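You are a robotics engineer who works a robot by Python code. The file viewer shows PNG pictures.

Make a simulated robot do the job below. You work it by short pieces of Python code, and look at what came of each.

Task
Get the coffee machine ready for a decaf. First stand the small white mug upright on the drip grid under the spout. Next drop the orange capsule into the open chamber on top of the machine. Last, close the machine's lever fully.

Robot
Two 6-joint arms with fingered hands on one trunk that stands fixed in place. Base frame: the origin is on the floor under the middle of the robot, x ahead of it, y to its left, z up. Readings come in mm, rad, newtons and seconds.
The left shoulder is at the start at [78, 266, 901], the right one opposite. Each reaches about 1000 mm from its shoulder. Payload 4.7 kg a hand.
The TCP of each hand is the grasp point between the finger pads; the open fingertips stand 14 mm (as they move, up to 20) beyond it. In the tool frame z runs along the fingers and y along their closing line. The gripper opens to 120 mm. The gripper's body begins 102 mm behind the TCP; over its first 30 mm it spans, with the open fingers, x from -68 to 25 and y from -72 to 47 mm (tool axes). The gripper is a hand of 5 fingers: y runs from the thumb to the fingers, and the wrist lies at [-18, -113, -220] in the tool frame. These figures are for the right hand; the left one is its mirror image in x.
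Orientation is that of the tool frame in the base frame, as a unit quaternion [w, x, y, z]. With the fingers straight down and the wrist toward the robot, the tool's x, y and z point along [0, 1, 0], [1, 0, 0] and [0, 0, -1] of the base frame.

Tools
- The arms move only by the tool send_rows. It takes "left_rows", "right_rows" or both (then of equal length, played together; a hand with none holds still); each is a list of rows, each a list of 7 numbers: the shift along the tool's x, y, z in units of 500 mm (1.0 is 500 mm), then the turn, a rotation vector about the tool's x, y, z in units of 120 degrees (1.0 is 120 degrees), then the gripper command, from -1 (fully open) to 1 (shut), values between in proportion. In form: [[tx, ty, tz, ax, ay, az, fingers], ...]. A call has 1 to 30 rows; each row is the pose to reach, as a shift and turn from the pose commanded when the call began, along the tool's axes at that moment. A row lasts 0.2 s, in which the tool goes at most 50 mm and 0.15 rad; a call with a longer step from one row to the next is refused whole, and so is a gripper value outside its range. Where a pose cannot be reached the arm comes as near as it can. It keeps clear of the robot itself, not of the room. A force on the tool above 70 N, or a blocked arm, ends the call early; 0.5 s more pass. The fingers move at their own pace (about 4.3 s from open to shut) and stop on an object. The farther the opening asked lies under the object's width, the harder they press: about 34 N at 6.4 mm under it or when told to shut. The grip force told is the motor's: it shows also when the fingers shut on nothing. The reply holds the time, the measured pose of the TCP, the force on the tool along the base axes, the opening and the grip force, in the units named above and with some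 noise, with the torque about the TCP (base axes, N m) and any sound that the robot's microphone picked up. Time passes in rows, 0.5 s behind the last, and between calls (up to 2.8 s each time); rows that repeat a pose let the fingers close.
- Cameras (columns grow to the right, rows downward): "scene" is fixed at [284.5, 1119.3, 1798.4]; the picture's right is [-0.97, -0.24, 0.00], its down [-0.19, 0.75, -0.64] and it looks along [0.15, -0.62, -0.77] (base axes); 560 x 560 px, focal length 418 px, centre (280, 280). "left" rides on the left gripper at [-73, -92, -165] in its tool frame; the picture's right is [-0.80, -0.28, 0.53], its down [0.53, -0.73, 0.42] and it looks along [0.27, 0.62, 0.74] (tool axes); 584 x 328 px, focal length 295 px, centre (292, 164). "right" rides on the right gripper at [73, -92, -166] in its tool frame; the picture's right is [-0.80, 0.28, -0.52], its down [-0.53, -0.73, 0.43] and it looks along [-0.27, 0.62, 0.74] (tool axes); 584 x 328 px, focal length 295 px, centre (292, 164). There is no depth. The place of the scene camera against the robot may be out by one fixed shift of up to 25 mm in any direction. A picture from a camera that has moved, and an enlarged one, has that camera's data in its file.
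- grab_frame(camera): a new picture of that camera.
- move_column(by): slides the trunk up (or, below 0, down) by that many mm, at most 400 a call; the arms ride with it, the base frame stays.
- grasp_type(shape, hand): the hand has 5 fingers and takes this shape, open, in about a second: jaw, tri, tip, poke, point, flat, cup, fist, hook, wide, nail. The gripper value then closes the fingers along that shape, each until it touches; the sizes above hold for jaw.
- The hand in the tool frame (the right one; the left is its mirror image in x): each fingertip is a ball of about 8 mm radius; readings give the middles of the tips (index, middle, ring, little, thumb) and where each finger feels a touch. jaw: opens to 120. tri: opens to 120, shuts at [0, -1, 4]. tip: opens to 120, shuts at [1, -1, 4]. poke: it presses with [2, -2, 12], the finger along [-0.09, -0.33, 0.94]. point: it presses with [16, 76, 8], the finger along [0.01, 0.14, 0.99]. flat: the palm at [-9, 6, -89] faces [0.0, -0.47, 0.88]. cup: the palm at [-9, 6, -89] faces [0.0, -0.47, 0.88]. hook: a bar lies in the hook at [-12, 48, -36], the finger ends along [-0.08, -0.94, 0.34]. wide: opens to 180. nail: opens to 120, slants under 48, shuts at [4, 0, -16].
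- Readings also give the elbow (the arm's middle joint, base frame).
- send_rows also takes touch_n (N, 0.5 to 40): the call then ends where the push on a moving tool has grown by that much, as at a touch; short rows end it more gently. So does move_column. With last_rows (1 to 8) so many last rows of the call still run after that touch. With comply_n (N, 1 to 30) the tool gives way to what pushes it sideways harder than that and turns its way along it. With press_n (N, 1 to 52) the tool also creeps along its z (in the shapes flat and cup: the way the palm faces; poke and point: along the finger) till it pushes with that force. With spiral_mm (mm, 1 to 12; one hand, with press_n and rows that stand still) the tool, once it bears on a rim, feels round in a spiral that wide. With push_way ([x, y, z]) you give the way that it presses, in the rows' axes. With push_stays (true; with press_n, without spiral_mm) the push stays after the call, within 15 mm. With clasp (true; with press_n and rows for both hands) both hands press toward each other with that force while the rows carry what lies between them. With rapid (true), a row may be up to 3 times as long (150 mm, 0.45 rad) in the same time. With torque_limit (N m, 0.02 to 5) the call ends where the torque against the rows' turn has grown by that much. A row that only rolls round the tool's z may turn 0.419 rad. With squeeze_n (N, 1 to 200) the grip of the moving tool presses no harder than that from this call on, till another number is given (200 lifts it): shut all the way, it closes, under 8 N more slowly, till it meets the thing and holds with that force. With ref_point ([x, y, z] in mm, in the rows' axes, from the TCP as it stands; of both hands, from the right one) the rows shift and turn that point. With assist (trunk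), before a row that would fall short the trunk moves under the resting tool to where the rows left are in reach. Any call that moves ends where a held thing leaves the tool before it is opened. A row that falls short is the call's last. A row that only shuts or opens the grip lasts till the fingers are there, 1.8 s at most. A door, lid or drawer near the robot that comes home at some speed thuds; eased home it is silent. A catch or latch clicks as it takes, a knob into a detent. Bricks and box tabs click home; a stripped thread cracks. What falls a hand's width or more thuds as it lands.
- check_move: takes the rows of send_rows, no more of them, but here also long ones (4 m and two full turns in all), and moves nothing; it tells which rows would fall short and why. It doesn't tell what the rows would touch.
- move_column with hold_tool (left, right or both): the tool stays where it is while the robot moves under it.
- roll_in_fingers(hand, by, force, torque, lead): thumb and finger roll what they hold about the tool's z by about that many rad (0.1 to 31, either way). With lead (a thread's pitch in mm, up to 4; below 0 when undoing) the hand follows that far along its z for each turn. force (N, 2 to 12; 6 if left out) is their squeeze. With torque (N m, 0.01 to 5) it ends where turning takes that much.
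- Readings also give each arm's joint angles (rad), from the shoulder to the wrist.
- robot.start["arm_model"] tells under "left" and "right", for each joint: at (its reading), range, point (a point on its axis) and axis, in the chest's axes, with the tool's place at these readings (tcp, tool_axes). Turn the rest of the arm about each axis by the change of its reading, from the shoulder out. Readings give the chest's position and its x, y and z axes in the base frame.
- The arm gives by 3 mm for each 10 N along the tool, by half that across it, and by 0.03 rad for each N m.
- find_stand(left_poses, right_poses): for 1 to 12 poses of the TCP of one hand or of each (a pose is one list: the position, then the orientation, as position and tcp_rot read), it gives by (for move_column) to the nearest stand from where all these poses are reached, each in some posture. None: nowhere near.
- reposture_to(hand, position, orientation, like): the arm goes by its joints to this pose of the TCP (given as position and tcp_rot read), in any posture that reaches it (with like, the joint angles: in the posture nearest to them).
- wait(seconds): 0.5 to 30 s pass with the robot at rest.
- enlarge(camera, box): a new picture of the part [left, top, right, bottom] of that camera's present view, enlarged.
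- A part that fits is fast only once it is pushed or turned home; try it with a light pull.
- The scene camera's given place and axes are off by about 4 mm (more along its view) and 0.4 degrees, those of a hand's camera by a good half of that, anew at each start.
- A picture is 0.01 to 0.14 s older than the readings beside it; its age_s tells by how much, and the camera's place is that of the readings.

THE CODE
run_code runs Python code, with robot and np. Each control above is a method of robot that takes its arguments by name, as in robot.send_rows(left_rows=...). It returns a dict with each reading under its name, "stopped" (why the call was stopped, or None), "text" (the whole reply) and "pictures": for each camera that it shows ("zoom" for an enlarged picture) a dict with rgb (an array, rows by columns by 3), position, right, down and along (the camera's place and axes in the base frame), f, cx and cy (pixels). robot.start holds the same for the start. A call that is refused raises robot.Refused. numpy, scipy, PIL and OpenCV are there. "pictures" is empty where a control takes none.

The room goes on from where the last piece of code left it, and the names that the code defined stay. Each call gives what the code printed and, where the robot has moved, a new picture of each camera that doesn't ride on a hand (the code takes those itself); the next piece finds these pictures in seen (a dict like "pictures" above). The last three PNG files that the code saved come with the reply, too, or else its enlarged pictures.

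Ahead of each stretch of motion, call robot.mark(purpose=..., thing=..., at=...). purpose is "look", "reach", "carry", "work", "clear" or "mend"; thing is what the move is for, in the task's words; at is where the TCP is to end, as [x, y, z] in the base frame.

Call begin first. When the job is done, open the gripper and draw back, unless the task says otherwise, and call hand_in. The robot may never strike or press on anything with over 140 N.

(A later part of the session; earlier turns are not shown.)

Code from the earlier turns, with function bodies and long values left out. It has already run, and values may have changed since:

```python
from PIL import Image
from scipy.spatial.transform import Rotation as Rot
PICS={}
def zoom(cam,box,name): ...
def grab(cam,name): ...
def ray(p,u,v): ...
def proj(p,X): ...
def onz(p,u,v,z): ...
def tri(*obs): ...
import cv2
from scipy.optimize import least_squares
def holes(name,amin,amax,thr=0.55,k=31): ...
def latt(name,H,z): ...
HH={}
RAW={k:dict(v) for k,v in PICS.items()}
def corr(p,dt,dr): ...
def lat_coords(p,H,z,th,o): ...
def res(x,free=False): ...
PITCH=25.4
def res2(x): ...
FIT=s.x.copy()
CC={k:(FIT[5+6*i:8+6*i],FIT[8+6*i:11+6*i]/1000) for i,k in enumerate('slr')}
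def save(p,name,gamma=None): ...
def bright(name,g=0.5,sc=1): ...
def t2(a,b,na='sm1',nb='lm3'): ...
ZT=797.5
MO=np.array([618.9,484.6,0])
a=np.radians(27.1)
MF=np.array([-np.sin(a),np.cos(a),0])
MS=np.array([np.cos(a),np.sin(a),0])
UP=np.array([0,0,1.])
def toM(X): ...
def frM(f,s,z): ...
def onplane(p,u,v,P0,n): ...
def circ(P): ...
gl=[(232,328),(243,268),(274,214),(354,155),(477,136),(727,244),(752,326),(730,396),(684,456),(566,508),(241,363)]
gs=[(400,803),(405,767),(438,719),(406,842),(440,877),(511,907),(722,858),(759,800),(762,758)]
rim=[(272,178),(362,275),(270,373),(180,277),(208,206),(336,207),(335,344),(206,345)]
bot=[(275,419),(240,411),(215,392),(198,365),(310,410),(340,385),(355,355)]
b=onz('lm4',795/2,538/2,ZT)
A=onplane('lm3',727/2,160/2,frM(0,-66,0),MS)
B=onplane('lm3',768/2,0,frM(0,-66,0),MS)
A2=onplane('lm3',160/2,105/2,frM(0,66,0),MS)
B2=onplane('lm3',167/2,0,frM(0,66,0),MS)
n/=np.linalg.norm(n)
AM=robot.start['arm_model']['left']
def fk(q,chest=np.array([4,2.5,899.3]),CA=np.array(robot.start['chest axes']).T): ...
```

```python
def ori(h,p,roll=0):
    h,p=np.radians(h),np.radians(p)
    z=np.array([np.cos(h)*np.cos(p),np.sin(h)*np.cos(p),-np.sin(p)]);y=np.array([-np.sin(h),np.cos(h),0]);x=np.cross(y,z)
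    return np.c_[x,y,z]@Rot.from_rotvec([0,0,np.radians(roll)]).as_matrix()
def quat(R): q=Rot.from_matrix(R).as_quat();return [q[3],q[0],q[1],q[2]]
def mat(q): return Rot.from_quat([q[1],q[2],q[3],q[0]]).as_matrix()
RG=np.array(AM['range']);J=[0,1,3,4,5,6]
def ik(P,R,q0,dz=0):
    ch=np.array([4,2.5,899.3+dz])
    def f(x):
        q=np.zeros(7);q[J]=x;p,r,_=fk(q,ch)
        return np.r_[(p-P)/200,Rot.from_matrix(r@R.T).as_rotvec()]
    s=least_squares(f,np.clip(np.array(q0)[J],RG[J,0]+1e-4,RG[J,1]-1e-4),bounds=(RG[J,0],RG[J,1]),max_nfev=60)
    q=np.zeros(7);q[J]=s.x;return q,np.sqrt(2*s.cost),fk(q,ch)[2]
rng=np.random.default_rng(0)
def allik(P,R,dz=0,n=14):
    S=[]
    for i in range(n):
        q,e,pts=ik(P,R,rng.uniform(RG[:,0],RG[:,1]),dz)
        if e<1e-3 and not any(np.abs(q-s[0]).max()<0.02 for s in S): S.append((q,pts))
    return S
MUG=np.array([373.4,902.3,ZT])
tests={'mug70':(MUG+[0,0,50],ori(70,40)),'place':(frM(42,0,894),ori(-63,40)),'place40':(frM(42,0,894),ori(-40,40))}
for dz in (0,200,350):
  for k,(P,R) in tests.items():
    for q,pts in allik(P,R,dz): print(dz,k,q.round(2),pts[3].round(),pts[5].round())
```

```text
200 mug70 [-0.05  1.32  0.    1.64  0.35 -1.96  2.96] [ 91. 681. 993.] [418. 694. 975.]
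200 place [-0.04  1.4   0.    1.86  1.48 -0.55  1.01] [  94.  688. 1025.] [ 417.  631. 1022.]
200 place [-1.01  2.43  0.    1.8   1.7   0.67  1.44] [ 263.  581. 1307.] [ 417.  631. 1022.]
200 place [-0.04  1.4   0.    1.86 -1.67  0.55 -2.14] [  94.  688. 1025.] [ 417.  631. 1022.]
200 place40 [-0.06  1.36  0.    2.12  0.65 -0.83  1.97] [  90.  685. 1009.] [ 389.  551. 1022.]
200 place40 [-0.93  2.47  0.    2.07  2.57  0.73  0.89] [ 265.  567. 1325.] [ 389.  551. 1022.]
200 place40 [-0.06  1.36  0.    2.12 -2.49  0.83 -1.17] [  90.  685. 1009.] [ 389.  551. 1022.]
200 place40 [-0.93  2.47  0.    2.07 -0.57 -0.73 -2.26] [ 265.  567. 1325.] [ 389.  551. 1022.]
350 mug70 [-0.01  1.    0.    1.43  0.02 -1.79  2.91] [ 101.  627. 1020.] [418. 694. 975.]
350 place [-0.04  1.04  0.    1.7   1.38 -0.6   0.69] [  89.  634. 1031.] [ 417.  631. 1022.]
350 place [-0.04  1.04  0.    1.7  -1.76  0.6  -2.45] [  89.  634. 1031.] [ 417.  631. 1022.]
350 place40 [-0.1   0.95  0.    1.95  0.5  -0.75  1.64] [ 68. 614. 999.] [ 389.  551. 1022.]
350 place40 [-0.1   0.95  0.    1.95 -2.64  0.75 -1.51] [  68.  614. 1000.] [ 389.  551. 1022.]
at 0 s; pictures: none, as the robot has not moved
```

```python
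print(onz('s0',243,191,ZT),onz('r0',205,252,ZT),tri(('s0',249,193),('r0',203,252)))
# post: vertical line seen in both
for a,b in [((243,185),(225,240)),((228,5),(500,55))]:
    o1,d1=ray('s0',*a);o2,d2=ray('r0',*b)
    t=np.linalg.solve(np.c_[d1[:2],-d2[:2]],(o2-o1)[:2]);print(o1+t[0]*d1,o2+t[1]*d2)
print('table corners',onz('s0',448,418,ZT),onz('s0',250,192,ZT),onz('s0',250,560,ZT))
print('tray',[onz('s0',u,v,ZT+10).round() for u,v in [(332,411),(402,371),(440,420),(369,466)]])
r=robot.find_stand(left_poses=[list(P)+quat(R) for P,R in tests.values()]);print(r['text'])
zoom('scene',[200,0,460,260],'sr')
zoom('right',[292,0,584,164],'rr')
zoom('scene',[320,350,460,490],'stray')
```

```text
[732.407 -55.456 797.5  ] [713.592 -45.347 797.5  ] (array([706.2, -39.8, 806.5]), [2.5, 2.5])
[731.326 -58.348 823.263] [731.326 -58.348 872.325]
[ 724.833  -51.304 1407.84 ] [ 724.833  -51.304 1438.618]
table corners [ -7.439 647.637 797.5  ] [705.328 -56.115 797.5  ] [ 376.252 1040.461  797.5  ]
tray [array([269., 703., 808.]), array([111., 554., 808.]), array([ 14., 662., 808.]), array([167., 808., 808.])]
by: 100.0
at 0 s; pictures: scene, sr.png, rr.png, stray.png
```

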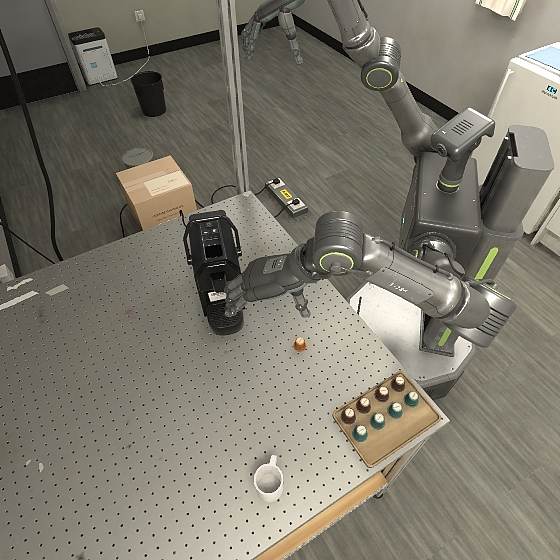

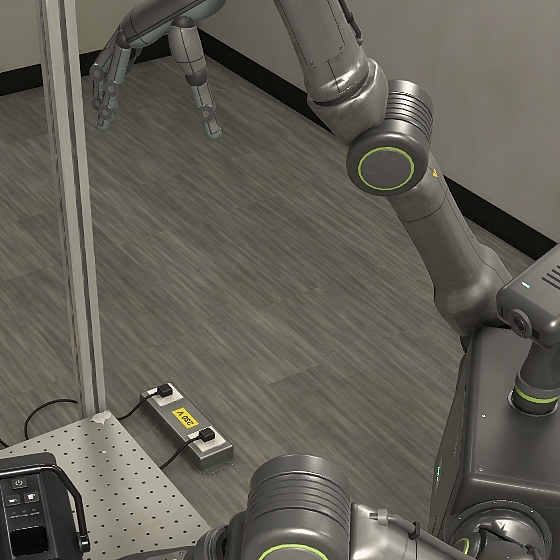

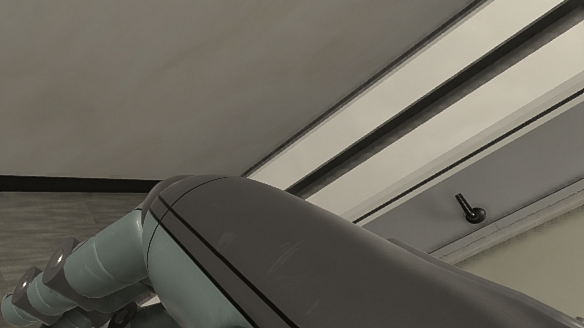

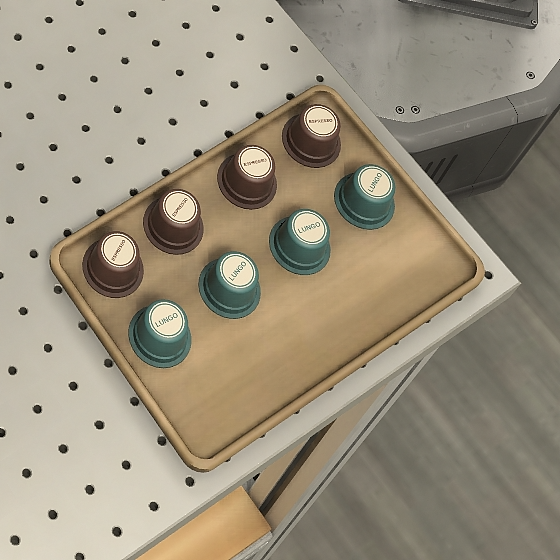

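```python
import time
AX=[np.array(a)/max(np.linalg.norm(a),1e-9) for a in AM['axis']];PT=[np.array(p) for p in AM['point']]
KK=[np.array([[0,-a[2],a[1]],[a[2],0,-a[0]],[-a[1],a[0],0]]) for a in AX];K2=[k@k for k in KK];CA0=np.array(robot.start['chest axes']).T;TA=np.array(AM['tool_axes']).T;TC=np.array(AM['tcp']);I3=np.eye(3)
def fkj(q,ch):
    R=CA0.copy();t=ch.copy();pts=[];axs=[]
    for i in range(7):
        pts.append(R@PT[i]+t);axs.append(R@AX[i])
        if i==2: continue
        d=q[i]-AM['at'][i];Ri=I3+np.sin(d)*KK[i]+(1-np.cos(d))*K2[i]
        t=t+R@(PT[i]-Ri@PT[i]);R=R@Ri
    return R@TC+t,R@TA,np.array(pts),np.array(axs)
def ik(P,R,q0,dz=0,it=40,lim=True):
    ch=np.array([4,2.5,899.3+dz]);q=np.array(q0,float)
    for k in range(it):
        p,r,pts,axs=fkj(q,ch);e=np.r_[(P-p)/200,cv2.Rodrigues(R@r.T)[0].ravel()]
        if np.linalg.norm(e)<2e-4:break
        Jm=np.r_[np.cross(axs[J],p-pts[J]).T/200,axs[J].T]
        dq=Jm.T@np.linalg.solve(Jm@Jm.T+1e-3*np.eye(6),e);dq*=min(1,0.5/np.abs(dq).max())
        q[J]+=dq
        if lim:q=np.clip(q,RG[:,0],RG[:,1])
    return q,np.linalg.norm(e),pts
def marg(q): return np.minimum(q-RG[:,0],RG[:,1]-q)[J].min()
CAP=np.array([384.5,539.3,ZT])
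tests={}
for p_ in (45,60):
    for h in (50,65,-40): tests[f'mug{h},{p_}']=(MUG+[0,0,50],ori(h,p_))
    for h in (-55,-80): tests[f'place{h},{p_}']=(frM(42,0,894),ori(h,p_))
tests['cap']=(CAP+[0,0,18],ori(-63,80));tests['cap2']=(CAP+[0,0,18],ori(-30,80));tests['drop']=(frM(-34,0,1040),ori(-63,80))
tests['lev0']=(frM(-116+68,0,1065),ori(-153,90));tests['lev1']=(frM(45+68,0,1000),ori(-153,90))
t0=time.time()
for dz in (100,200,300):
  print()
  for k,(P,R) in tests.items():
    S=allik(P,R,dz,30)
    print(dz,k,' | '.join(str(q[J].round(2))+'%.2f'%marg(q) for q,pts in sorted(S,key=lambda s:s[0][1]) if q[5]<0))
print(time.time()-t0)
```

```text
100 mug50,45 
100 mug65,45 [-0.68  2.12  1.67  1.18 -1.37 -2.97]0.03
100 mug-40,45 
100 place-55,45 [-0.07  1.76  1.98  1.3  -0.51  1.54]0.53 | [-0.38  2.08  1.96  0.94 -0.13  2.09]0.48
100 place-80,45 [ 0.19  1.5   1.68  1.96 -0.88  0.5 ]0.83 | [-0.73  2.34  1.62 -2.37 -0.63 -0.98]0.22
100 mug50,60 
100 mug65,60 [-0.04  1.66  1.53  0.93 -1.9   2.72]0.11 | [-0.7   2.18  1.49  1.49 -1.3   2.94]0.06
100 mug-40,60 
100 place-55,60 [ 0.26  1.53  2.    1.22 -1.12  1.36]0.51 | [-0.42  2.3   1.96  1.21 -0.22  1.87]0.26
100 place-80,60 [ 0.31  1.48  1.76  1.64 -1.08  0.64]0.75
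100 cap 
100 cap2 
100 drop 
100 lev0 
100 lev1 [ 0.91  1.3   1.24  1.79 -1.98 -0.82]0.03

200 mug50,45 [-1.06  2.23  1.73  0.91 -0.98 -2.68]0.09
200 mug65,45 [-0.11  1.4   1.66  0.5  -1.87  2.93]0.07
200 mug-40,45 
200 place-55,45 [-0.03  1.41  1.98  1.09 -0.67  1.43]0.54 | [-0.91  2.42  1.92 -1.05 -0.52 -2.05]0.15
200 place-80,45 [ 0.12  1.32  1.67  1.83 -0.85  0.42]0.85 | [-1.08  2.51  1.59 -1.88 -0.81 -1.43]0.06
200 mug50,60 [-0.29  1.62  1.63  0.84 -1.57  2.72]0.29
200 mug65,60 [-0.02  1.44  1.52  0.7  -1.9   2.71]0.11
200 mug-40,60 
200 place-55,60 [ 0.14  1.34  2.01  1.01 -1.09  1.33]0.50 | [-0.81  2.49  1.96 -0.54 -0.31 -2.59]0.08
200 place-80,60 [ 0.2   1.33  1.78  1.5  -1.    0.59]0.74 | [-0.92  2.5   1.7  -1.94 -0.47 -1.51]0.07
200 cap 
200 cap2 [-0.79  2.23  2.5   0.44 -1.06  2.78]0.01
200 drop [ 0.83  1.02  1.95  0.91 -2.    0.98]0.01
200 lev0 [ 0.99  1.    1.43  1.57 -1.94 -0.57]0.07
200 lev1 [ 0.66  1.3   1.36  1.82 -1.78 -0.89]0.23 | [-0.84  2.53  1.25 -2.81 -1.19 -1.9 ]0.04

300 mug50,45 [-0.26  1.26  1.66  0.29 -1.56  2.85]0.15
300 mug65,45 [-0.07  1.16  1.55  0.24 -1.8   2.86]0.14
300 mug-40,45 
300 place-55,45 [-0.05  1.15  1.89  0.98 -0.7   1.24]0.62
300 place-80,45 [ 0.09  1.13  1.58  1.72 -0.86  0.29]0.93
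300 mug50,60 [-0.17  1.32  1.55  0.54 -1.61  2.61]0.39
300 mug65,60 [ 0.    1.22  1.43  0.47 -1.84  2.67]0.17
300 mug-40,60 [-0.59  1.5   1.15  2.6  -0.41 -0.26]0.27
300 place-55,60 [ 0.07  1.11  1.96  0.84 -1.06  1.21]0.56
300 place-80,60 [ 0.13  1.14  1.72  1.37 -0.97  0.48]0.79
300 cap [-0.55  1.4   2.3   0.5  -0.89  1.42]0.21
300 cap2 [-0.31  1.07  2.42  0.36 -1.61  1.68]0.10
300 drop [ 0.62  0.96  2.01  0.79 -1.86  0.96]0.14
300 lev0 [ 0.8   0.97  1.51  1.53 -1.81 -0.64]0.19
300 lev1 [ 0.48  1.24  1.4   1.77 -1.65 -0.98]0.36
6.102839708328247
at 0 s; pictures: none, as the robot has not moved
```

```python
qA=np.array([-0.17,1.32,0,1.55,0.54,-1.61,2.61]);q0=np.array(robot.start['left_joint angles'])
for P,h,p_ in [((400,870,1000),55,58),((420,860,1000),45,58),((440,840,1020),35,62),((450,820,1050),20,65),((480,780,1050),0,70),((420,870,980),55,55),((440,860,1000),40,55)]:
    q=qA.copy();out=[]
    for dz in range(350,-1,-25):
        q,e,pts=ik(np.array(P,float),ori(h,p_),q,dz);out.append((dz,e,marg(q),q.copy()))
    print(P,h,p_,'maxerr %.3f'%max(o[1] for o in out),'marg %.2f'%min(o[2] for o in out),'maxq2 %.2f'%max(o[3][1] for o in out),q.round(2))
    print('   ',[fk(q0+(q-q0)*t)[0].round().tolist() for t in (.25,.5,.75)])
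for dz in (300,350,400):
    q=qA.copy()
    for k,(P,R) in [('mug',(MUG+[0,0,50],ori(58,55))),('place',(frM(42,0,894),ori(-60,55))),('cap',(CAP+[0,0,18],ori(-50,85))),('cap',(CAP+[0,0,18],ori(-50,70))),('drop',(frM(-34,0,1040),ori(-63,85))),('drop',(frM(-34,0,1040),ori(-63,70)))]:
        for _ in range(2): q,e,pts=ik(P,R,q if k!='cap' else [-.4,1.2,0,2.3,.5,-1,1.4],dz)
        print(dz,k,q.round(2),round(e,3),round(marg(q),2),pts[3].round(),pts[5].round())
```

```text
(400, 870, 1000) 55 58 maxerr 0.171 marg 0.05 maxq2 2.12 [ 0.03  2.12  0.    1.42  1.28 -1.81  2.44]
    [[429.0, 687.0, 1079.0], [431.0, 738.0, 1034.0], [423.0, 803.0, 1005.0]]
(420, 860, 1000) 45 58 maxerr 0.359 marg 0.00 maxq2 2.28 [ 0.41  1.87  0.    1.5   0.95 -2.01  2.2 ]
    [[421.0, 695.0, 1075.0], [423.0, 747.0, 1030.0], [426.0, 805.0, 1003.0]]
(440, 840, 1020) 35 62 maxerr 0.313 marg 0.00 maxq2 2.21 [ 0.12  2.13  0.    1.44  1.32 -1.68  2.15]
    [[434.0, 683.0, 1088.0], [441.0, 726.0, 1052.0], [445.0, 781.0, 1027.0]]
(450, 820, 1050) 20 65 maxerr 0.709 marg 0.00 maxq2 2.27 [ 0.24  2.12  0.    1.42  1.35 -1.65  1.86]
    [[433.0, 682.0, 1098.0], [440.0, 721.0, 1071.0], [448.0, 768.0, 1054.0]]
(480, 780, 1050) 0 70 maxerr 0.541 marg 0.00 maxq2 2.22 [ 0.21  2.17  0.    1.42  1.52 -1.48  1.56]
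    [[440.0, 675.0, 1104.0], [453.0, 705.0, 1079.0], [468.0, 741.0, 1060.0]]
(420, 870, 980) 55 55 maxerr 0.332 marg 0.00 maxq2 1.85 [ 0.57  1.68  0.    1.5   0.64 -2.01  2.21]
    [[427.0, 711.0, 1069.0], [440.0, 772.0, 1021.0], [458.0, 832.0, 996.0]]
(440, 860, 1000) 40 55 maxerr 0.399 marg 0.11 maxq2 2.28 [ 0.38  1.88  0.    1.52  0.97 -1.9   2.21]
    [[427.0, 694.0, 1075.0], [434.0, 745.0, 1030.0], [443.0, 803.0, 1003.0]]
300 mug [-0.11  1.25  0.    1.54  0.44 -1.72  2.72] 0.0 0.28 [  74.  673. 1064.] [ 395.  723. 1018.]
300 place [ 0.03  1.15  0.    1.89  1.   -0.89  1.09] 0.0 0.62 [ 113.  656. 1025.] [ 431.  587. 1064.]
300 cap [-0.39  1.21  0.    2.38  0.45 -1.34  1.44] 0.0 0.14 [  -6.  663. 1056.] [ 274.  495. 1033.]
300 cap [-0.61  1.38  0.    2.31  0.35 -0.85  1.78] 0.0 0.2 [ -30.  679. 1138.] [ 238.  537. 1016.]
300 drop [ 0.66  0.89  0.    2.01  0.69 -1.97  0.88] 0.0 0.03 [ 328.  571. 1027.] [ 517.  436. 1258.]
300 drop [ 0.52  1.07  0.    2.01  0.94 -1.62  1.1 ] 0.0 0.39 [ 263.  624. 1051.] [ 492.  485. 1241.]
350 mug [-0.08  1.14  0.    1.47  0.32 -1.67  2.68] 0.0 0.32 [  79.  655. 1070.] [ 395.  723. 1018.]
350 place [ 0.01  1.04  0.    1.83  0.95 -0.86  1.  ] 0.0 0.68 [ 108.  634. 1033.] [ 431.  587. 1064.]
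350 cap [-0.38  1.01  0.    2.3   0.35 -1.32  1.28] 0.0 0.22 [ -26.  625. 1035.] [ 274.  495. 1033.]
350 cap [-0.54  1.14  0.    2.23  0.37 -0.88  1.52] 0.0 0.29 [ -60.  647. 1097.] [ 238.  537. 1016.]
350 drop [ 0.57  0.84  0.    2.01  0.61 -1.9   0.85] 0.0 0.11 [ 307.  563. 1040.] [ 517.  436. 1258.]
350 drop [ 0.44  1.01  0.    2.01  0.86 -1.56  1.06] 0.0 0.45 [ 247.  614. 1065.] [ 492.  485. 1241.]
400 mug [-0.05  1.04  0.    1.37  0.22 -1.6   2.66] 0.0 0.34 [  86.  635. 1082.] [ 395.  723. 1018.]
400 place [ 0.    0.94  0.    1.76  0.92 -0.83  0.89] 0.0 0.76 [ 105.  611. 1046.] [ 431.  587. 1064.]
400 cap [-0.38  0.86  0.    2.2   0.27 -1.26  1.15] 0.0 0.32 [ -41.  586. 1035.] [ 274.  495. 1033.]
400 cap [-0.51  0.96  0.    2.13  0.36 -0.86  1.34] 0.0 0.39 [ -74.  609. 1084.] [ 238.  537. 1016.]
400 drop [ 0.48  0.78  0.    2.    0.53 -1.82  0.81] 0.0 0.18 [ 286.  550. 1055.] [ 517.  436. 1258.]
400 drop [ 0.36  0.93  0.    2.    0.77 -1.5   1.01] 0.0 0.51 [ 231.  600. 1079.] [ 492.  485. 1241.]
at 0 s; pictures: none, as the robot has not moved
```

```python
AR=robot.start['arm_model']['right']
def fkr(q,ch):
    R=CA0.copy();t=ch.copy();pts=[]
    for i in range(7):
        p=np.array(AR['point'][i]);pts.append(R@p+t)
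        if i==2: continue
        ax=np.array(AR['axis'][i]);Ri=Rot.from_rotvec(ax/np.linalg.norm(ax)*(q[i]-AR['at'][i])).as_matrix()
        t=t+R@(p-Ri@p);R=R@Ri
    return R@np.array(AR['tcp'])+t,R@np.array(AR['tool_axes']).T,np.array(pts)
qr=np.array(AR['at']);Pr,Rr,_=fkr(qr,np.array([4,2.5,899.3]))
for dz in range(0,330,40):
    ch=np.array([4,2.5,899.3+dz])
    def f(x):
        q=np.zeros(7);q[J]=x;p,r,_=fkr(q,ch);return np.r_[(p-Pr)/200,Rot.from_matrix(r@Rr.T).as_rotvec()]
    s=least_squares(f,qr[J]);qr[J]=s.x;print(dz,qr.round(2),round(s.cost,5),fkr(qr,ch)[2][3].round())
Rg=ori(58,55);Pg=MUG+[0,0,50]
Ph=Pg-Rg[:,2]*110+[0,0,10]
q,e,pts=ik(Ph,Rg,qA,310);print(Ph,q,e,marg(q))
for t in np.linspace(0,1,9):
    p,r,pts=fk(q0+(q-q0)*t,np.array([4,2.5,899.3+310]));print(p.round(),r[:,2].round(2),pts[3].round(),pts[5].round())
zoom('left',[200,0,340,79],'lpost');bright('lpost',0.7,1)
```

```text
0 [ 2.5   0.23  0.    0.21  0.28 -2.01  0.38] 0.0 [ 312. -120. 1275.]
40 [ 2.25  0.21  0.    0.75  0.32 -2.28  0.49] 0.0 [ 399. -132. 1243.]
80 [ 2.12  0.18  0.    0.99  0.33 -2.38  0.55] 0.0 [ 434. -135. 1236.]
120 [ 2.02  0.15  0.    1.16  0.33 -2.45  0.59] 0.0 [ 458. -134. 1234.]
160 [ 1.92  0.12  0.    1.31  0.3  -2.51  0.61] 0.0 [ 475. -132. 1233.]
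200 [ 1.83  0.08  0.    1.44  0.26 -2.54  0.61] 0.0 [ 487. -128. 1231.]
240 [ 1.74  0.04  0.    1.55  0.2  -2.57  0.59] 0.0 [ 494. -122. 1230.]
280 [ 1.65 -0.01  0.    1.65  0.12 -2.59  0.54] 0.0 [ 496. -114. 1227.]
320 [ 1.56 -0.07  0.    1.73  0.01 -2.59  0.47] 0.0 [ 493. -105. 1224.]
[339.966 848.794 947.607] [-0.381  1.645  0.     1.855  0.847 -1.699  3.002] 0.0740157457801945 0.0
[ 428.  650. 1443.] [ 0.  0. -1.] [  52.  598. 1480.] [ 315.  668. 1663.]
[ 442.  674. 1362.] [-0.14 -0.13 -0.98] [  73.  617. 1457.] [ 362.  680. 1598.]
[ 448.  698. 1284.] [-0.19 -0.23 -0.95] [  90.  634. 1429.] [ 397.  689. 1527.]
[ 446.  725. 1208.] [-0.16 -0.27 -0.95] [ 100.  650. 1399.] [ 420.  696. 1453.]
[ 437.  753. 1137.] [-0.09 -0.24 -0.97] [ 104.  664. 1367.] [ 429.  698. 1379.]
[ 421.  781. 1073.] [ 0.   -0.13 -0.99] [ 101.  676. 1333.] [ 427.  696. 1306.]
[ 399.  808. 1019.] [ 0.1   0.04 -0.99] [  93.  685. 1300.] [ 414.  691. 1237.]
[371. 831. 976.] [ 0.2   0.24 -0.95] [  78.  691. 1268.] [ 392.  682. 1174.]
[340. 846. 945.] [ 0.28  0.46 -0.84] [  57.  694. 1238.] [ 361.  669. 1118.]
at 0 s; pictures: lpost.png
```

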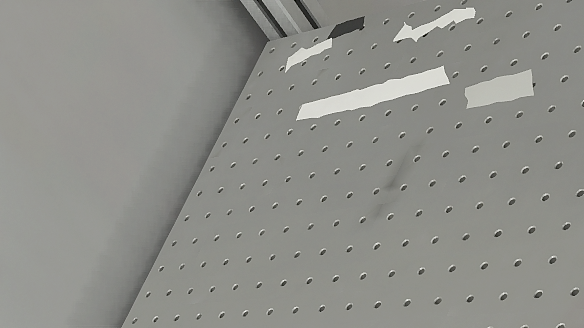

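```python
from scipy.spatial.transform import Slerp
PH=50
def hv(h): return np.array([np.cos(np.radians(h)),np.sin(np.radians(h)),0])
H1=58;Rg=ori(H1,PH);Pg=MUG+[0,0,55]-5*hv(H1)
for DZ in (330,370,400):
    Ph=Pg+[0,-10,75]
    q,e,pts=ik(Ph,Rg,qA,DZ);print(DZ,Ph,q,round(e,4),marg(q))
    for t in np.linspace(0,1,6):
        P=(Pg+[0,0,55])*(1-t)+t*frM(130,0,905);qq,e,pts=ik(P,ori(H1+t*(-60-H1),PH),q if t==0 else qq,DZ);print('    ',qq.round(2),round(e,3),pts[3].round(),pts[5].round())
DZ=370;q,e,pts=ik(Ph,Rg,qA,DZ);qh=q
for t in np.linspace(0,1,9):
    p,r,pts=fk(q0+(q-q0)*t,np.array([4,2.5,899.3+DZ]));print(p.round(),r[:,2].round(2),pts[3].round(),pts[5].round())
```

```text
330 [370.75 888.06 927.5 ] [-0.181  1.363  0.     1.69   0.499 -1.765  2.868] 0.0 0.13422131877185484
     [-0.16  1.31  0.    1.64  0.44 -1.73  2.83] 0.0 [  63.  680. 1119.] [ 385.  706. 1065.]
     [-0.33  1.39  0.    1.86  0.41 -1.48  2.77] 0.0 [  31.  687. 1154.] [ 345.  657. 1064.]
     [-0.45  1.46  0.    1.96  0.34 -1.16  2.68] 0.0 [  17.  690. 1188.] [ 315.  638. 1064.]
     [-0.49  1.49  0.    1.96  0.3  -0.81  2.49] 0.0 [  15.  691. 1202.] [ 308.  643. 1063.]
     [-0.4   1.43  0.    1.87  0.6  -0.5   1.9 ] 0.0 [  23.  689. 1174.] [ 330.  661. 1063.]
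     [-0.17  1.29  0.    1.72  1.41 -0.54  0.78] 0.0 [  60.  678. 1111.] [ 384.  678. 1062.]
370 [370.75 888.06 927.5 ] [-0.155  1.256  0.     1.644  0.386 -1.75   2.824] 0.0 0.17760525736396016
     [-0.14  1.21  0.    1.59  0.34 -1.71  2.79] 0.0 [  64.  667. 1118.] [ 385.  706. 1065.]
     [-0.29  1.26  0.    1.81  0.3  -1.48  2.7 ] 0.0 [  26.  673. 1140.] [ 345.  657. 1064.]
     [-0.39  1.3   0.    1.91  0.25 -1.17  2.56] 0.0 [   5.  676. 1162.] [ 315.  639. 1064.]
     [-0.42  1.32  0.    1.91  0.28 -0.82  2.32] 0.0 [   1.  678. 1172.] [ 308.  643. 1063.]
     [-0.34  1.29  0.    1.82  0.62 -0.52  1.73] 0.0 [  15.  676. 1154.] [ 330.  661. 1063.]
     [-0.15  1.19  0.    1.67  1.38 -0.57  0.7 ] 0.0 [  60.  664. 1109.] [ 384.  678. 1062.]
400 [370.75 888.06 927.5 ] [-0.139  1.182  0.     1.602  0.308 -1.725  2.797] 0.0 0.20492348241844738
     [-0.12  1.14  0.    1.54  0.26 -1.68  2.77] 0.0 [  66.  656. 1120.] [ 385.  706. 1065.]
     [-0.27  1.17  0.    1.76  0.22 -1.46  2.66] 0.0 [  25.  659. 1135.] [ 345.  657. 1064.]
     [-0.36  1.2   0.    1.86  0.19 -1.16  2.5 ] 0.0 [   0.  663. 1151.] [ 315.  639. 1064.]
     [-0.39  1.22  0.    1.86  0.25 -0.81  2.23] 0.0 [  -5.  665. 1160.] [ 308.  643. 1063.]
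     [-0.31  1.2   0.    1.78  0.62 -0.53  1.63] 0.0 [  13.  663. 1147.] [ 330.  661. 1063.]
     [-0.14  1.12  0.    1.62  1.37 -0.57  0.62] 0.0 [  61.  651. 1111.] [ 384.  678. 1062.]
[ 428.  650. 1503.] [ 0.  0. -1.] [  52.  598. 1540.] [ 315.  668. 1723.]
[ 444.  695. 1415.] [-0.12 -0.12 -0.99] [  76.  628. 1500.] [ 360.  699. 1648.]
[ 454.  735. 1326.] [-0.15 -0.22 -0.96] [  95.  653. 1454.] [ 395.  722. 1567.]
[ 457.  772. 1240.] [-0.11 -0.25 -0.96] [ 107.  672. 1404.] [ 418.  737. 1483.]
[ 454.  807. 1158.] [-0.03 -0.21 -0.98] [ 111.  686. 1351.] [ 430.  744. 1397.]
[ 443.  837. 1083.] [ 0.08 -0.09 -0.99] [ 109.  693. 1296.] [ 432.  743. 1312.]
[ 425.  863. 1018.] [ 0.18  0.09 -0.98] [ 100.  693. 1241.] [ 425.  735. 1231.]
[401. 880. 966.] [ 0.27  0.32 -0.91] [  84.  687. 1187.] [ 408.  719. 1155.]
[371. 888. 928.] [ 0.34  0.55 -0.77] [  62.  673. 1136.] [ 385.  696. 1085.]
at 0 s; pictures: none, as the robot has not moved
```

```python
Ph=Pg+[2,-5,90]
robot.mark(purpose='reach',thing='small white mug',at=Pg.round(1).tolist())
r=robot.move_column(by=360);print(r['text'])
if r['stopped'] is None:
    DZ=r['chest position'][2]-899.3
    qh,e,_=ik(Ph,Rg,qA,DZ);print(qh,e)
    r=robot.reposture_to(hand='left',position=Ph.tolist(),orientation=quat(Rg),like=qh.tolist());print(r['text'])
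    grab('left','l1');zoom('scene',[195,400,345,550],'s1')
```

```text
time_s: 4.7
left_position: [430.6, 654.0, 1489.5]
left_tcp_rot: [0.0, 0.708, 0.707, -0.001]
left_force: [0.6, -0.4, -0.3]
left_moment: [0.01, 0.0, 0.03]
left_finger_gap: 119.6
left_grip_force: 0.1
left_shape: jaw
left_fingertips: [[-6.4, 67.6, 3.8], [12.9, 67.7, 5.3], [32.7, 69.2, 0.6], [50.7, 66.5, -22.0], [0.6, -69.2, 2.8]]
left_joint angles: [0.377, 2.248, 0.0, 1.265, 2.243, -1.473, -0.134]
left_elbow: [50.3, 598.0, 1528.3]
right_position: [591.8, 6.8, 1676.7]
right_tcp_rot: [0.0, 0.707, 0.707, -0.001]
right_force: [0.0, 0.3, 0.2]
right_moment: [-0.01, -0.01, 0.02]
right_finger_gap: 119.7
right_grip_force: 0.1
right_shape: jaw
right_fingertips: [[6.8, 68.3, 4.4], [-13.5, 68.3, 4.1], [-32.6, 68.7, -0.2], [-51.0, 67.4, -21.9], [-0.6, -69.2, 3.0]]
right_joint angles: [2.506, 0.232, 0.0, 0.209, 0.284, -2.014, 0.377]
right_elbow: [310.1, -119.3, 1631.0]
trunk travel left (down, up): [-736.0, 204.0]
chest position: [3.3, 2.7, 1258.6]
chest axes: [[1.0, 0.0, -0.0026], [0.0, 1.0, -0.0026], [0.0026, 0.0026, 1.0]]
[-0.162  1.321  0.     1.655  0.452 -1.752  2.837] 8.517532570965458e-07
time_s: 10.9
left_position: [373.2, 892.8, 943.4]
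left_tcp_rot: [0.296, -0.456, 0.823, 0.164]
left_force: [-0.4, -0.1, 0.0]
left_moment: [-0.01, -0.02, 0.02]
left_finger_gap: 119.8
left_grip_force: 0.1
left_shape: jaw
left_fingertips: [[-6.4, 67.6, 3.8], [12.9, 67.7, 5.3], [32.7, 69.2, 0.6], [50.7, 66.5, -22.0], [0.6, -69.2, 2.8]]
left_joint angles: [-0.169, 1.333, 0.0, 1.67, 0.469, -1.759, 2.848]
left_elbow: [62.1, 683.3, 1155.1]
right_position: [592.2, 6.9, 1676.8]
right_tcp_rot: [0.0, 0.707, 0.707, -0.001]
right_force: [0.6, 0.4, 0.4]
right_moment: [-0.01, 0.0, -0.03]
right_finger_gap: 119.7
right_grip_force: 0.1
right_shape: jaw
right_fingertips: [[6.8, 68.3, 4.4], [-13.5, 68.3, 4.1], [-32.6, 68.7, -0.2], [-51.0, 67.4, -21.9], [-0.6, -69.2, 3.0]]
right_joint angles: [2.512, 0.234, 0.0, 0.195, 0.284, -2.007, 0.374]
right_elbow: [309.7, -119.6, 1636.3]
trunk travel left (down, up): [-736.0, 204.0]
chest position: [2.7, 4.4, 1258.3]
chest axes: [[1.0, 0.0, -0.0028], [0.0, 1.0, -0.0031], [0.0028, 0.0031, 1.0]]
at 11 s; pictures: scene, l1.png, s1.png
```

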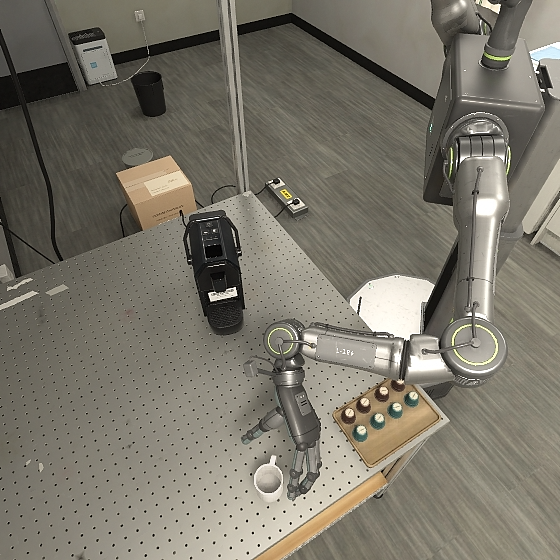

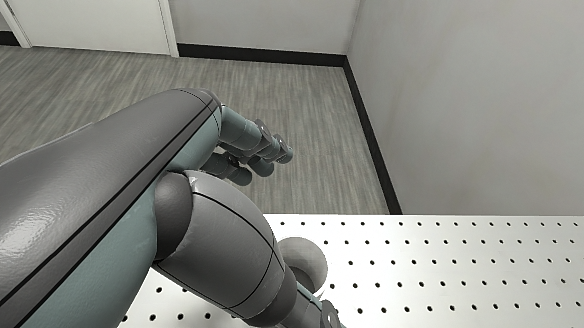

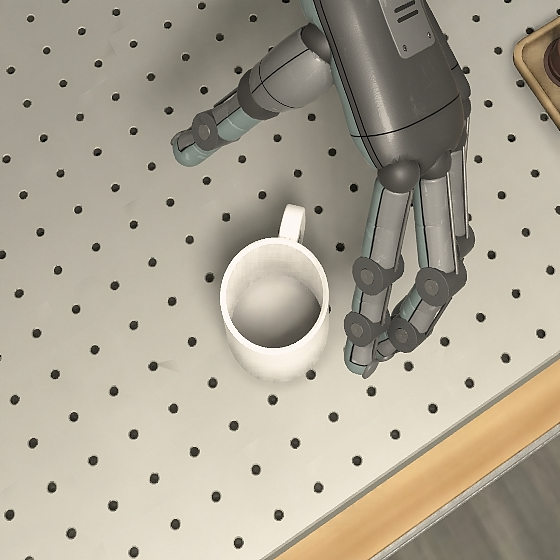

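```python
S=r
R0=mat(robot.start['left_tcp_rot']);CLt=R0.T@CC['l'][0];CLr=R0.T@CC['l'][1]
def cur(): return np.array(S['left_position']),mat(S['left_tcp_rot'])
TOOLR={}
def save(p,name):
    RAW[name]=p
    if name[0]=='l':
        R=cur()[1];TOOLR[name]=R;PICS[name]=corr(p,R@CLt,R@CLr)
    else: PICS[name]=corr(p,*CC[name[0]])
    Image.fromarray(p['rgb']).save(name+'.png')
def overlay(name,sets,g=1,sc=2):
    a=(255*(PICS[name]['rgb']/255.)**g).astype(np.uint8);a=cv2.resize(a,None,fx=sc,fy=sc,interpolation=cv2.INTER_CUBIC)
    for X in sets:
        for u,v in np.atleast_2d(proj(name,X))*sc: cv2.circle(a,(int(u),int(v)),2,(255,0,0),-1)
    Image.fromarray(a).save(name+'.png')
def ring(c,r,n=36): t=np.linspace(0,2*np.pi,n,endpoint=False);return np.array(c)+np.c_[r*np.cos(t),r*np.sin(t),0*t]
def tips(): P,R=cur();return P+np.array(S['left_fingertips'])@R.T
zoom('left',[345,205,565,328],'lt3');H=holes('lt3',10,300);HH['lt3']=H
print(len(H),[np.round(latt('lt3',H,z)[1:],2) for z in (797.5,806)],PICS['lt3']['position'])
L=lat_coords(PICS['lt3'],H,ZT,FIT[2],FIT[:2])*25/PITCH;ph=np.mean(np.exp(2j*np.pi*L),0);print(np.angle(ph)/2/np.pi*PITCH,abs(ph))
zoom('left',[240,225,380,304],'lmug');overlay('lmug',[ring(MUG+[0,0,70],30.2),ring(MUG,30)])
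overlay('s1',[tips()])
zoom('scene',[177,250,270,343],'sm3');bright('sm3',0.55,2)
```

```text
54 [array([25.34, 44.81]), array([24.66, 44.81])] [ 423.236  804.906 1115.669]
[ 1.966 -1.394] [0.999 0.998]
at 11 s; pictures: lmug.png, s1.png, sm3.png
```

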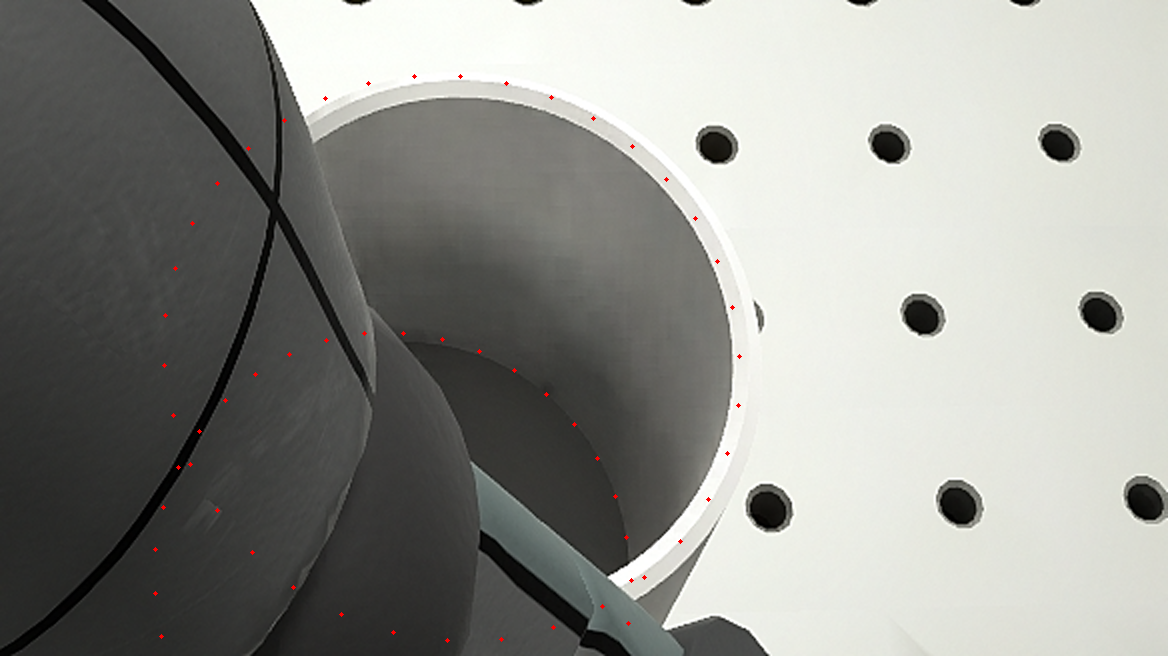

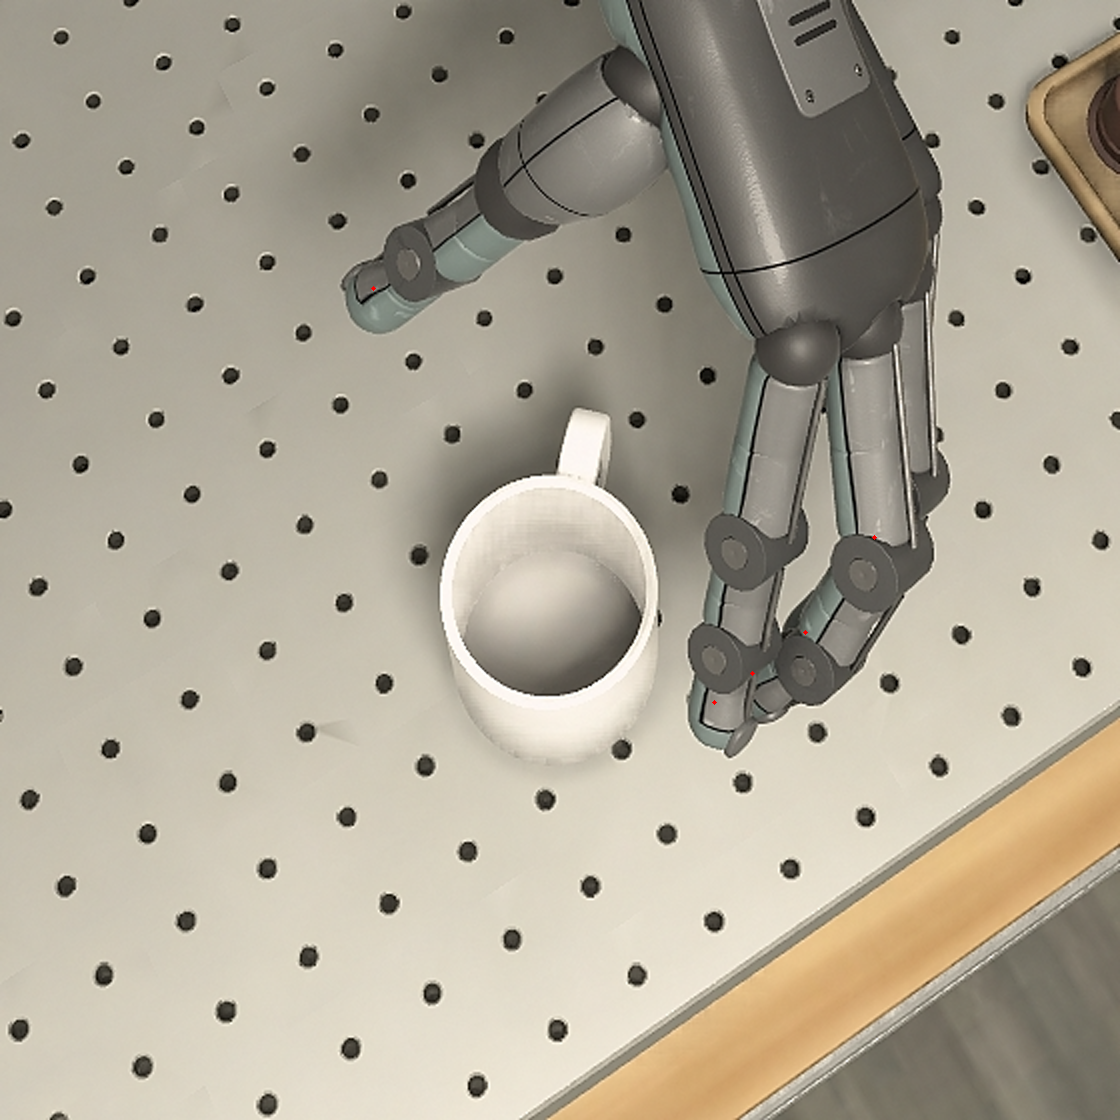

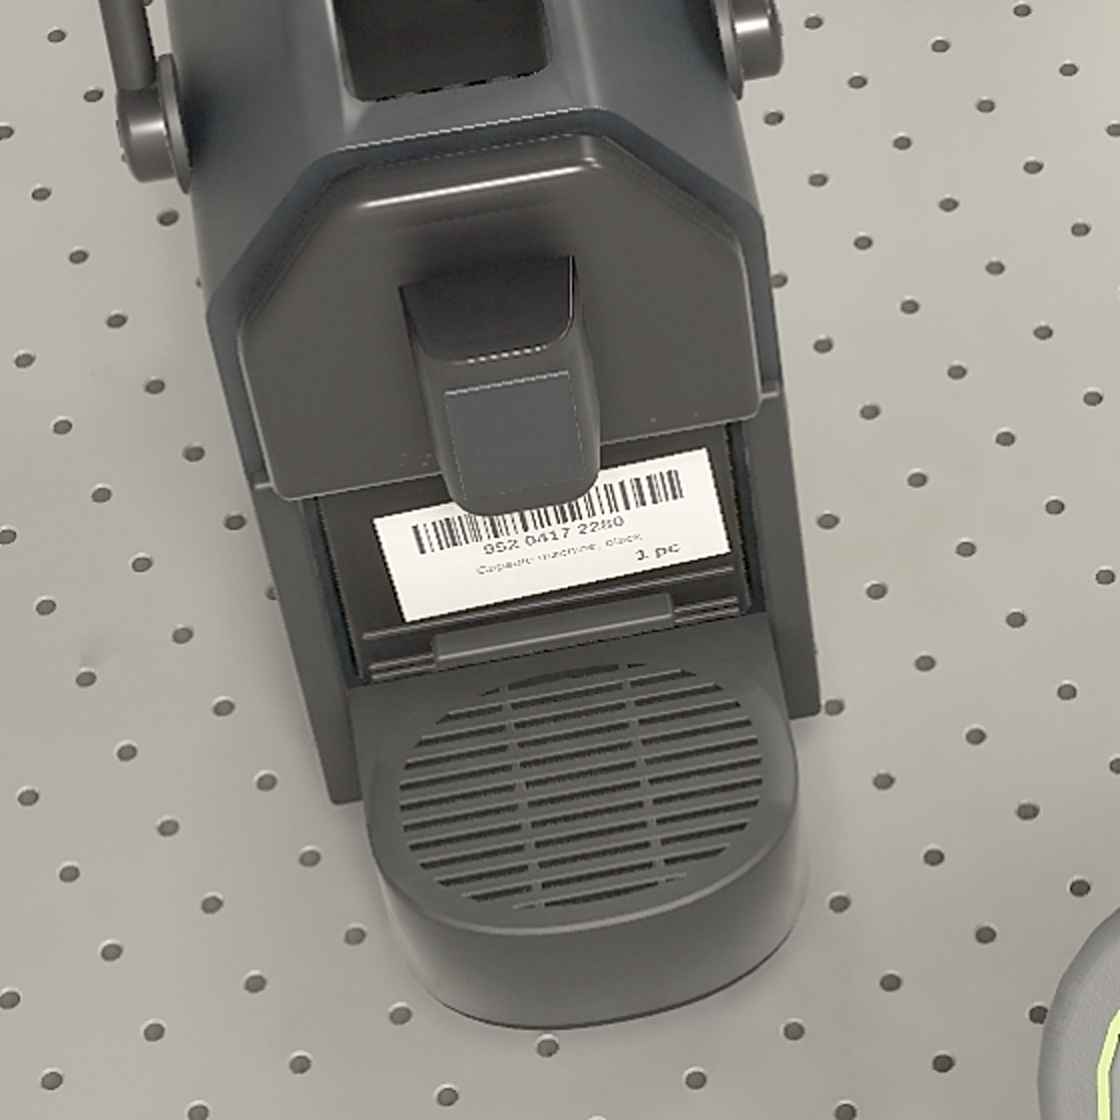

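```python
from scipy.interpolate import PchipInterpolator
from scipy.spatial.transform import RotationSpline
CMD=list(cur());GAP=120.
def gv(g): return float(np.clip(1-g/60.,-1,1))
def plan(wps,vmax=35,wmax=0.12,nmin=2):
    Ps=np.array([CMD[0]]+[w[0] for w in wps]);Rs=Rot.from_matrix(np.array([CMD[1]]+[w[1] for w in wps]))
    d=np.maximum(np.maximum(np.linalg.norm(np.diff(Ps,axis=0),axis=1)/vmax,(Rs[:-1].inv()*Rs[1:]).magnitude()/wmax),1e-3)
    T=np.r_[0,np.cumsum(d)];fp=PchipInterpolator(T,Ps);rv=PchipInterpolator(T,(Rs*Rs[0].inv()).as_rotvec())
    n=max(nmin,int(np.ceil(T[-1]))+2)
    w=np.minimum(1,np.minimum(np.arange(n)+1,n-np.arange(n))/3.);ts=np.cumsum(w)/w.sum()*T[-1];ts[-1]=T[-1]
    return [(fp(t),(Rot.from_rotvec(rv(t))*Rs[0]).as_matrix()) for t in ts]
def torows(poses,gap):
    P0,R0=CMD;g=np.broadcast_to(gap,len(poses))
    return [[float(x) for x in np.r_[R0.T@(P-P0)/500,Rot.from_matrix(R0.T@R).as_rotvec()/np.radians(120),gv(gi)]] for (P,R),gi in zip(poses,g)]
def show(r):
    print('\n'.join(l for l in r['text'].split('\n') if not l.startswith(('right','chest axes','trunk'))))
def send(poses,gap=None,**kw):
    global S,CMD,GAP
    if gap is None: gap=GAP
    r=robot.send_rows(left_rows=torows(poses,gap),**kw);S=r;GAP=float(np.ravel(gap)[-1])
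    CMD=[poses[-1][0].copy(),poses[-1][1].copy()] if r['stopped'] is None and not ({'press_n','comply_n'}&set(kw)) else list(cur())
    show(r);P,R=cur();print('stopped:',r['stopped'],'err',(P-poses[-1][0]).round(1),Rot.from_matrix(R@poses[-1][1].T).as_rotvec().round(3),'M',toM(P));return r
def sim(poses):
    q=np.array(S['left_joint angles']);dz=S['chest position'][2]-899.3;m=9;em=0;st=0
    for P,R in poses:
        q2,e,pts=ik(P,R,q,dz);st=max(st,np.abs(q2-q).max());q=q2;m=min(m,marg(q));em=max(em,e)
    print('n',len(poses),'margin %.2f err %.3f step %.2f'%(m,em,st),q.round(2))
def chk(poses,gap=None): sim(poses);print(robot.check_move(left_rows=torows(poses,GAP if gap is None else gap))['text'])
MUG=np.array([375.3,902.5,797.])
Pg=MUG+[0,0,54]-4*hv(H1)
ps=plan([(Pg,Rg)],vmax=20);chk(ps)
r=send(ps,np.linspace(115,84,len(ps)))
if r['stopped'] is None:
    r=send([(Pg,Rg)]*2,45,squeeze_n=18)
grab('left','l2');zoom('scene',[215,420,325,530],'s2')
```

```text
n 7 margin 0.18 err 0.000 step 0.05 [-0.11  1.1   0.    1.5   0.23 -1.66  2.75]
every row is in reach
left fingertips at the last pose, as now bent (base frame): [[320.0, 943.0, 852.0], [312.0, 930.0, 838.0], [301.0, 915.0, 829.0], [288.0, 890.0, 834.0], [433.0, 865.0, 848.0]]
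time_s: 12.9
left_position: [373.3, 899.0, 850.9]
left_tcp_rot: [0.3, -0.455, 0.822, 0.167]
left_force: [0.1, 0.4, -0.1]
left_moment: [0.02, 0.01, 0.0]
left_finger_gap: 84.0
left_grip_force: 0.1
left_shape: jaw
left_fingertips: [[-7.1, 49.1, 4.5], [13.0, 49.3, 4.7], [32.4, 51.5, 0.2], [49.8, 50.1, -15.0], [0.4, -49.1, 3.9]]
left_joint angles: [-0.113, 1.108, 0.0, 1.518, 0.225, -1.663, 2.766]
left_elbow: [65.8, 650.9, 1070.4]
left joints allow a turn about the tool's z of: [2.443, -0.349]
chest position: [2.8, 4.4, 1258.3]
stopped: None err [ 0.1 -0.1 -0.1] [ 0.003 -0.    -0.001] M [480.8 -29.9 850.9]
time_s: 14.3
left_position: [373.3, 899.0, 850.9]
left_tcp_rot: [0.3, -0.455, 0.822, 0.167]
left_force: [-0.7, 0.4, 0.3]
left_mean force: [0.08, -0.04, 0.17]
left_moment: [0.04, 0.0, 0.03]
left_finger_gap: 52.7
left_grip_force: 17.9
left_shape: jaw
left_fingertips: [[-7.6, 35.6, 5.0], [13.1, 35.4, 4.4], [31.7, 30.5, -0.4], [49.7, 31.5, -14.1], [-0.3, -35.2, 2.7]]
left_touch: [[-6.1, 29.6, 3.8], [11.3, 29.0, 5.9], -, -, [-1.3, -28.8, 3.5]]
left_joint angles: [-0.113, 1.11, 0.0, 1.518, 0.225, -1.663, 2.766]
left_elbow: [65.8, 650.9, 1070.4]
left joints allow a turn about the tool's z of: [2.443, -0.349]
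chest position: [2.8, 4.4, 1258.3]
stopped: None err [ 0.1 -0.1 -0.1] [ 0.003 -0.    -0.001] M [480.8 -29.9 850.9]
at 14 s; pictures: scene, l2.png, s2.png
```

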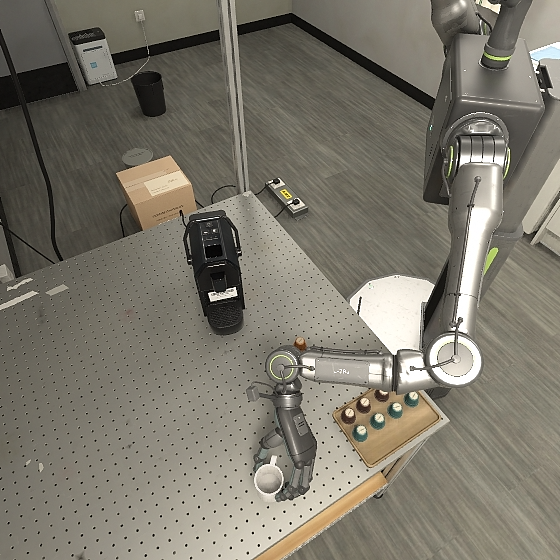

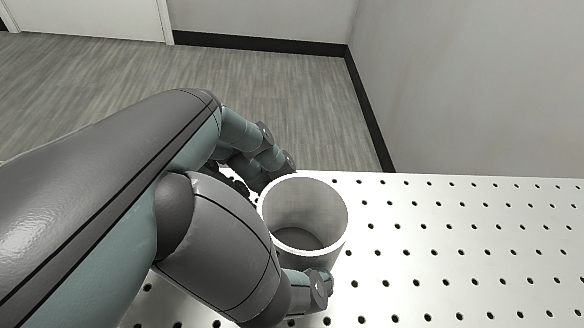

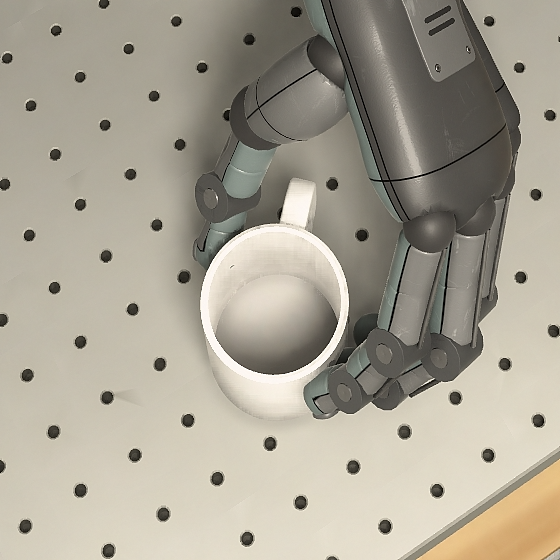

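```python
zoom('left',[215,160,390,270],'lmug2');overlay('lmug2',[ring(MUG+[0,0,70],30.2),ring(MUG,30)])
MUG_T=Rg.T@(MUG-Pg)
H2=-60;Rp=ori(H2,PH)
def mugpose(B,R): return (np.array(B)-R@MUG_T,R)
wps=[mugpose(MUG+[2,-4,30],Rg),mugpose(MUG+[22,-45,62],ori(42,PH)),mugpose(frM(175,0,856),ori(-50,PH)),mugpose(frM(130,0,850),Rp)]
ps=plan(wps,vmax=25,wmax=0.115);chk(ps)
robot.mark(purpose='carry',thing='small white mug',at=mugpose(frM(42,0,844),Rp)[0].round(1).tolist())
r=send(ps)
grab('left','l3');bright('l3',0.6,2)
zoom('scene',[170,250,300,380],'s3')
```

```text
n 22 margin 0.22 err 0.000 step 0.31 [-0.16  1.22  0.    1.68  1.41 -0.55  0.7 ]
every row is in reach
left fingertips at the last pose, as now bent (base frame): [[593.0, 615.0, 903.0], [584.0, 628.0, 891.0], [571.0, 641.0, 882.0], [562.0, 661.0, 881.0], [528.0, 585.0, 899.0]]
time_s: 19.3
left_position: [558.4, 604.1, 902.0]
left_tcp_rot: [0.296, 0.47, 0.814, -0.169]
left_force: [0.8, 0.8, -0.9]
left_moment: [-0.01, 0.01, -0.03]
left_finger_gap: 51.1
left_grip_force: 18.2
left_shape: jaw
left_fingertips: [[-7.1, 35.2, 4.7], [13.1, 35.4, 4.4], [31.9, 28.3, 0.0], [50.5, 30.9, -13.4], [-0.3, -35.2, 2.7]]
left_touch: [[-6.2, 30.0, 4.3], [12.2, 28.4, 4.9], -, -, [-1.0, -28.7, 4.0]]
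left_joint angles: [-0.169, 1.223, 0.0, 1.693, 1.379, -0.543, 0.73]
left_elbow: [55.5, 669.3, 1112.2]
left joints allow a turn about the tool's z of: [0.0, -1.92]
chest position: [3.1, 4.3, 1258.6]
stopped: None err [ 0.7  0.3 -2. ] [ 0.004 -0.001  0.001] M [133.9   0.6 902. ]
at 19 s; pictures: scene, lmug2.png, l3.png, s3.png
```

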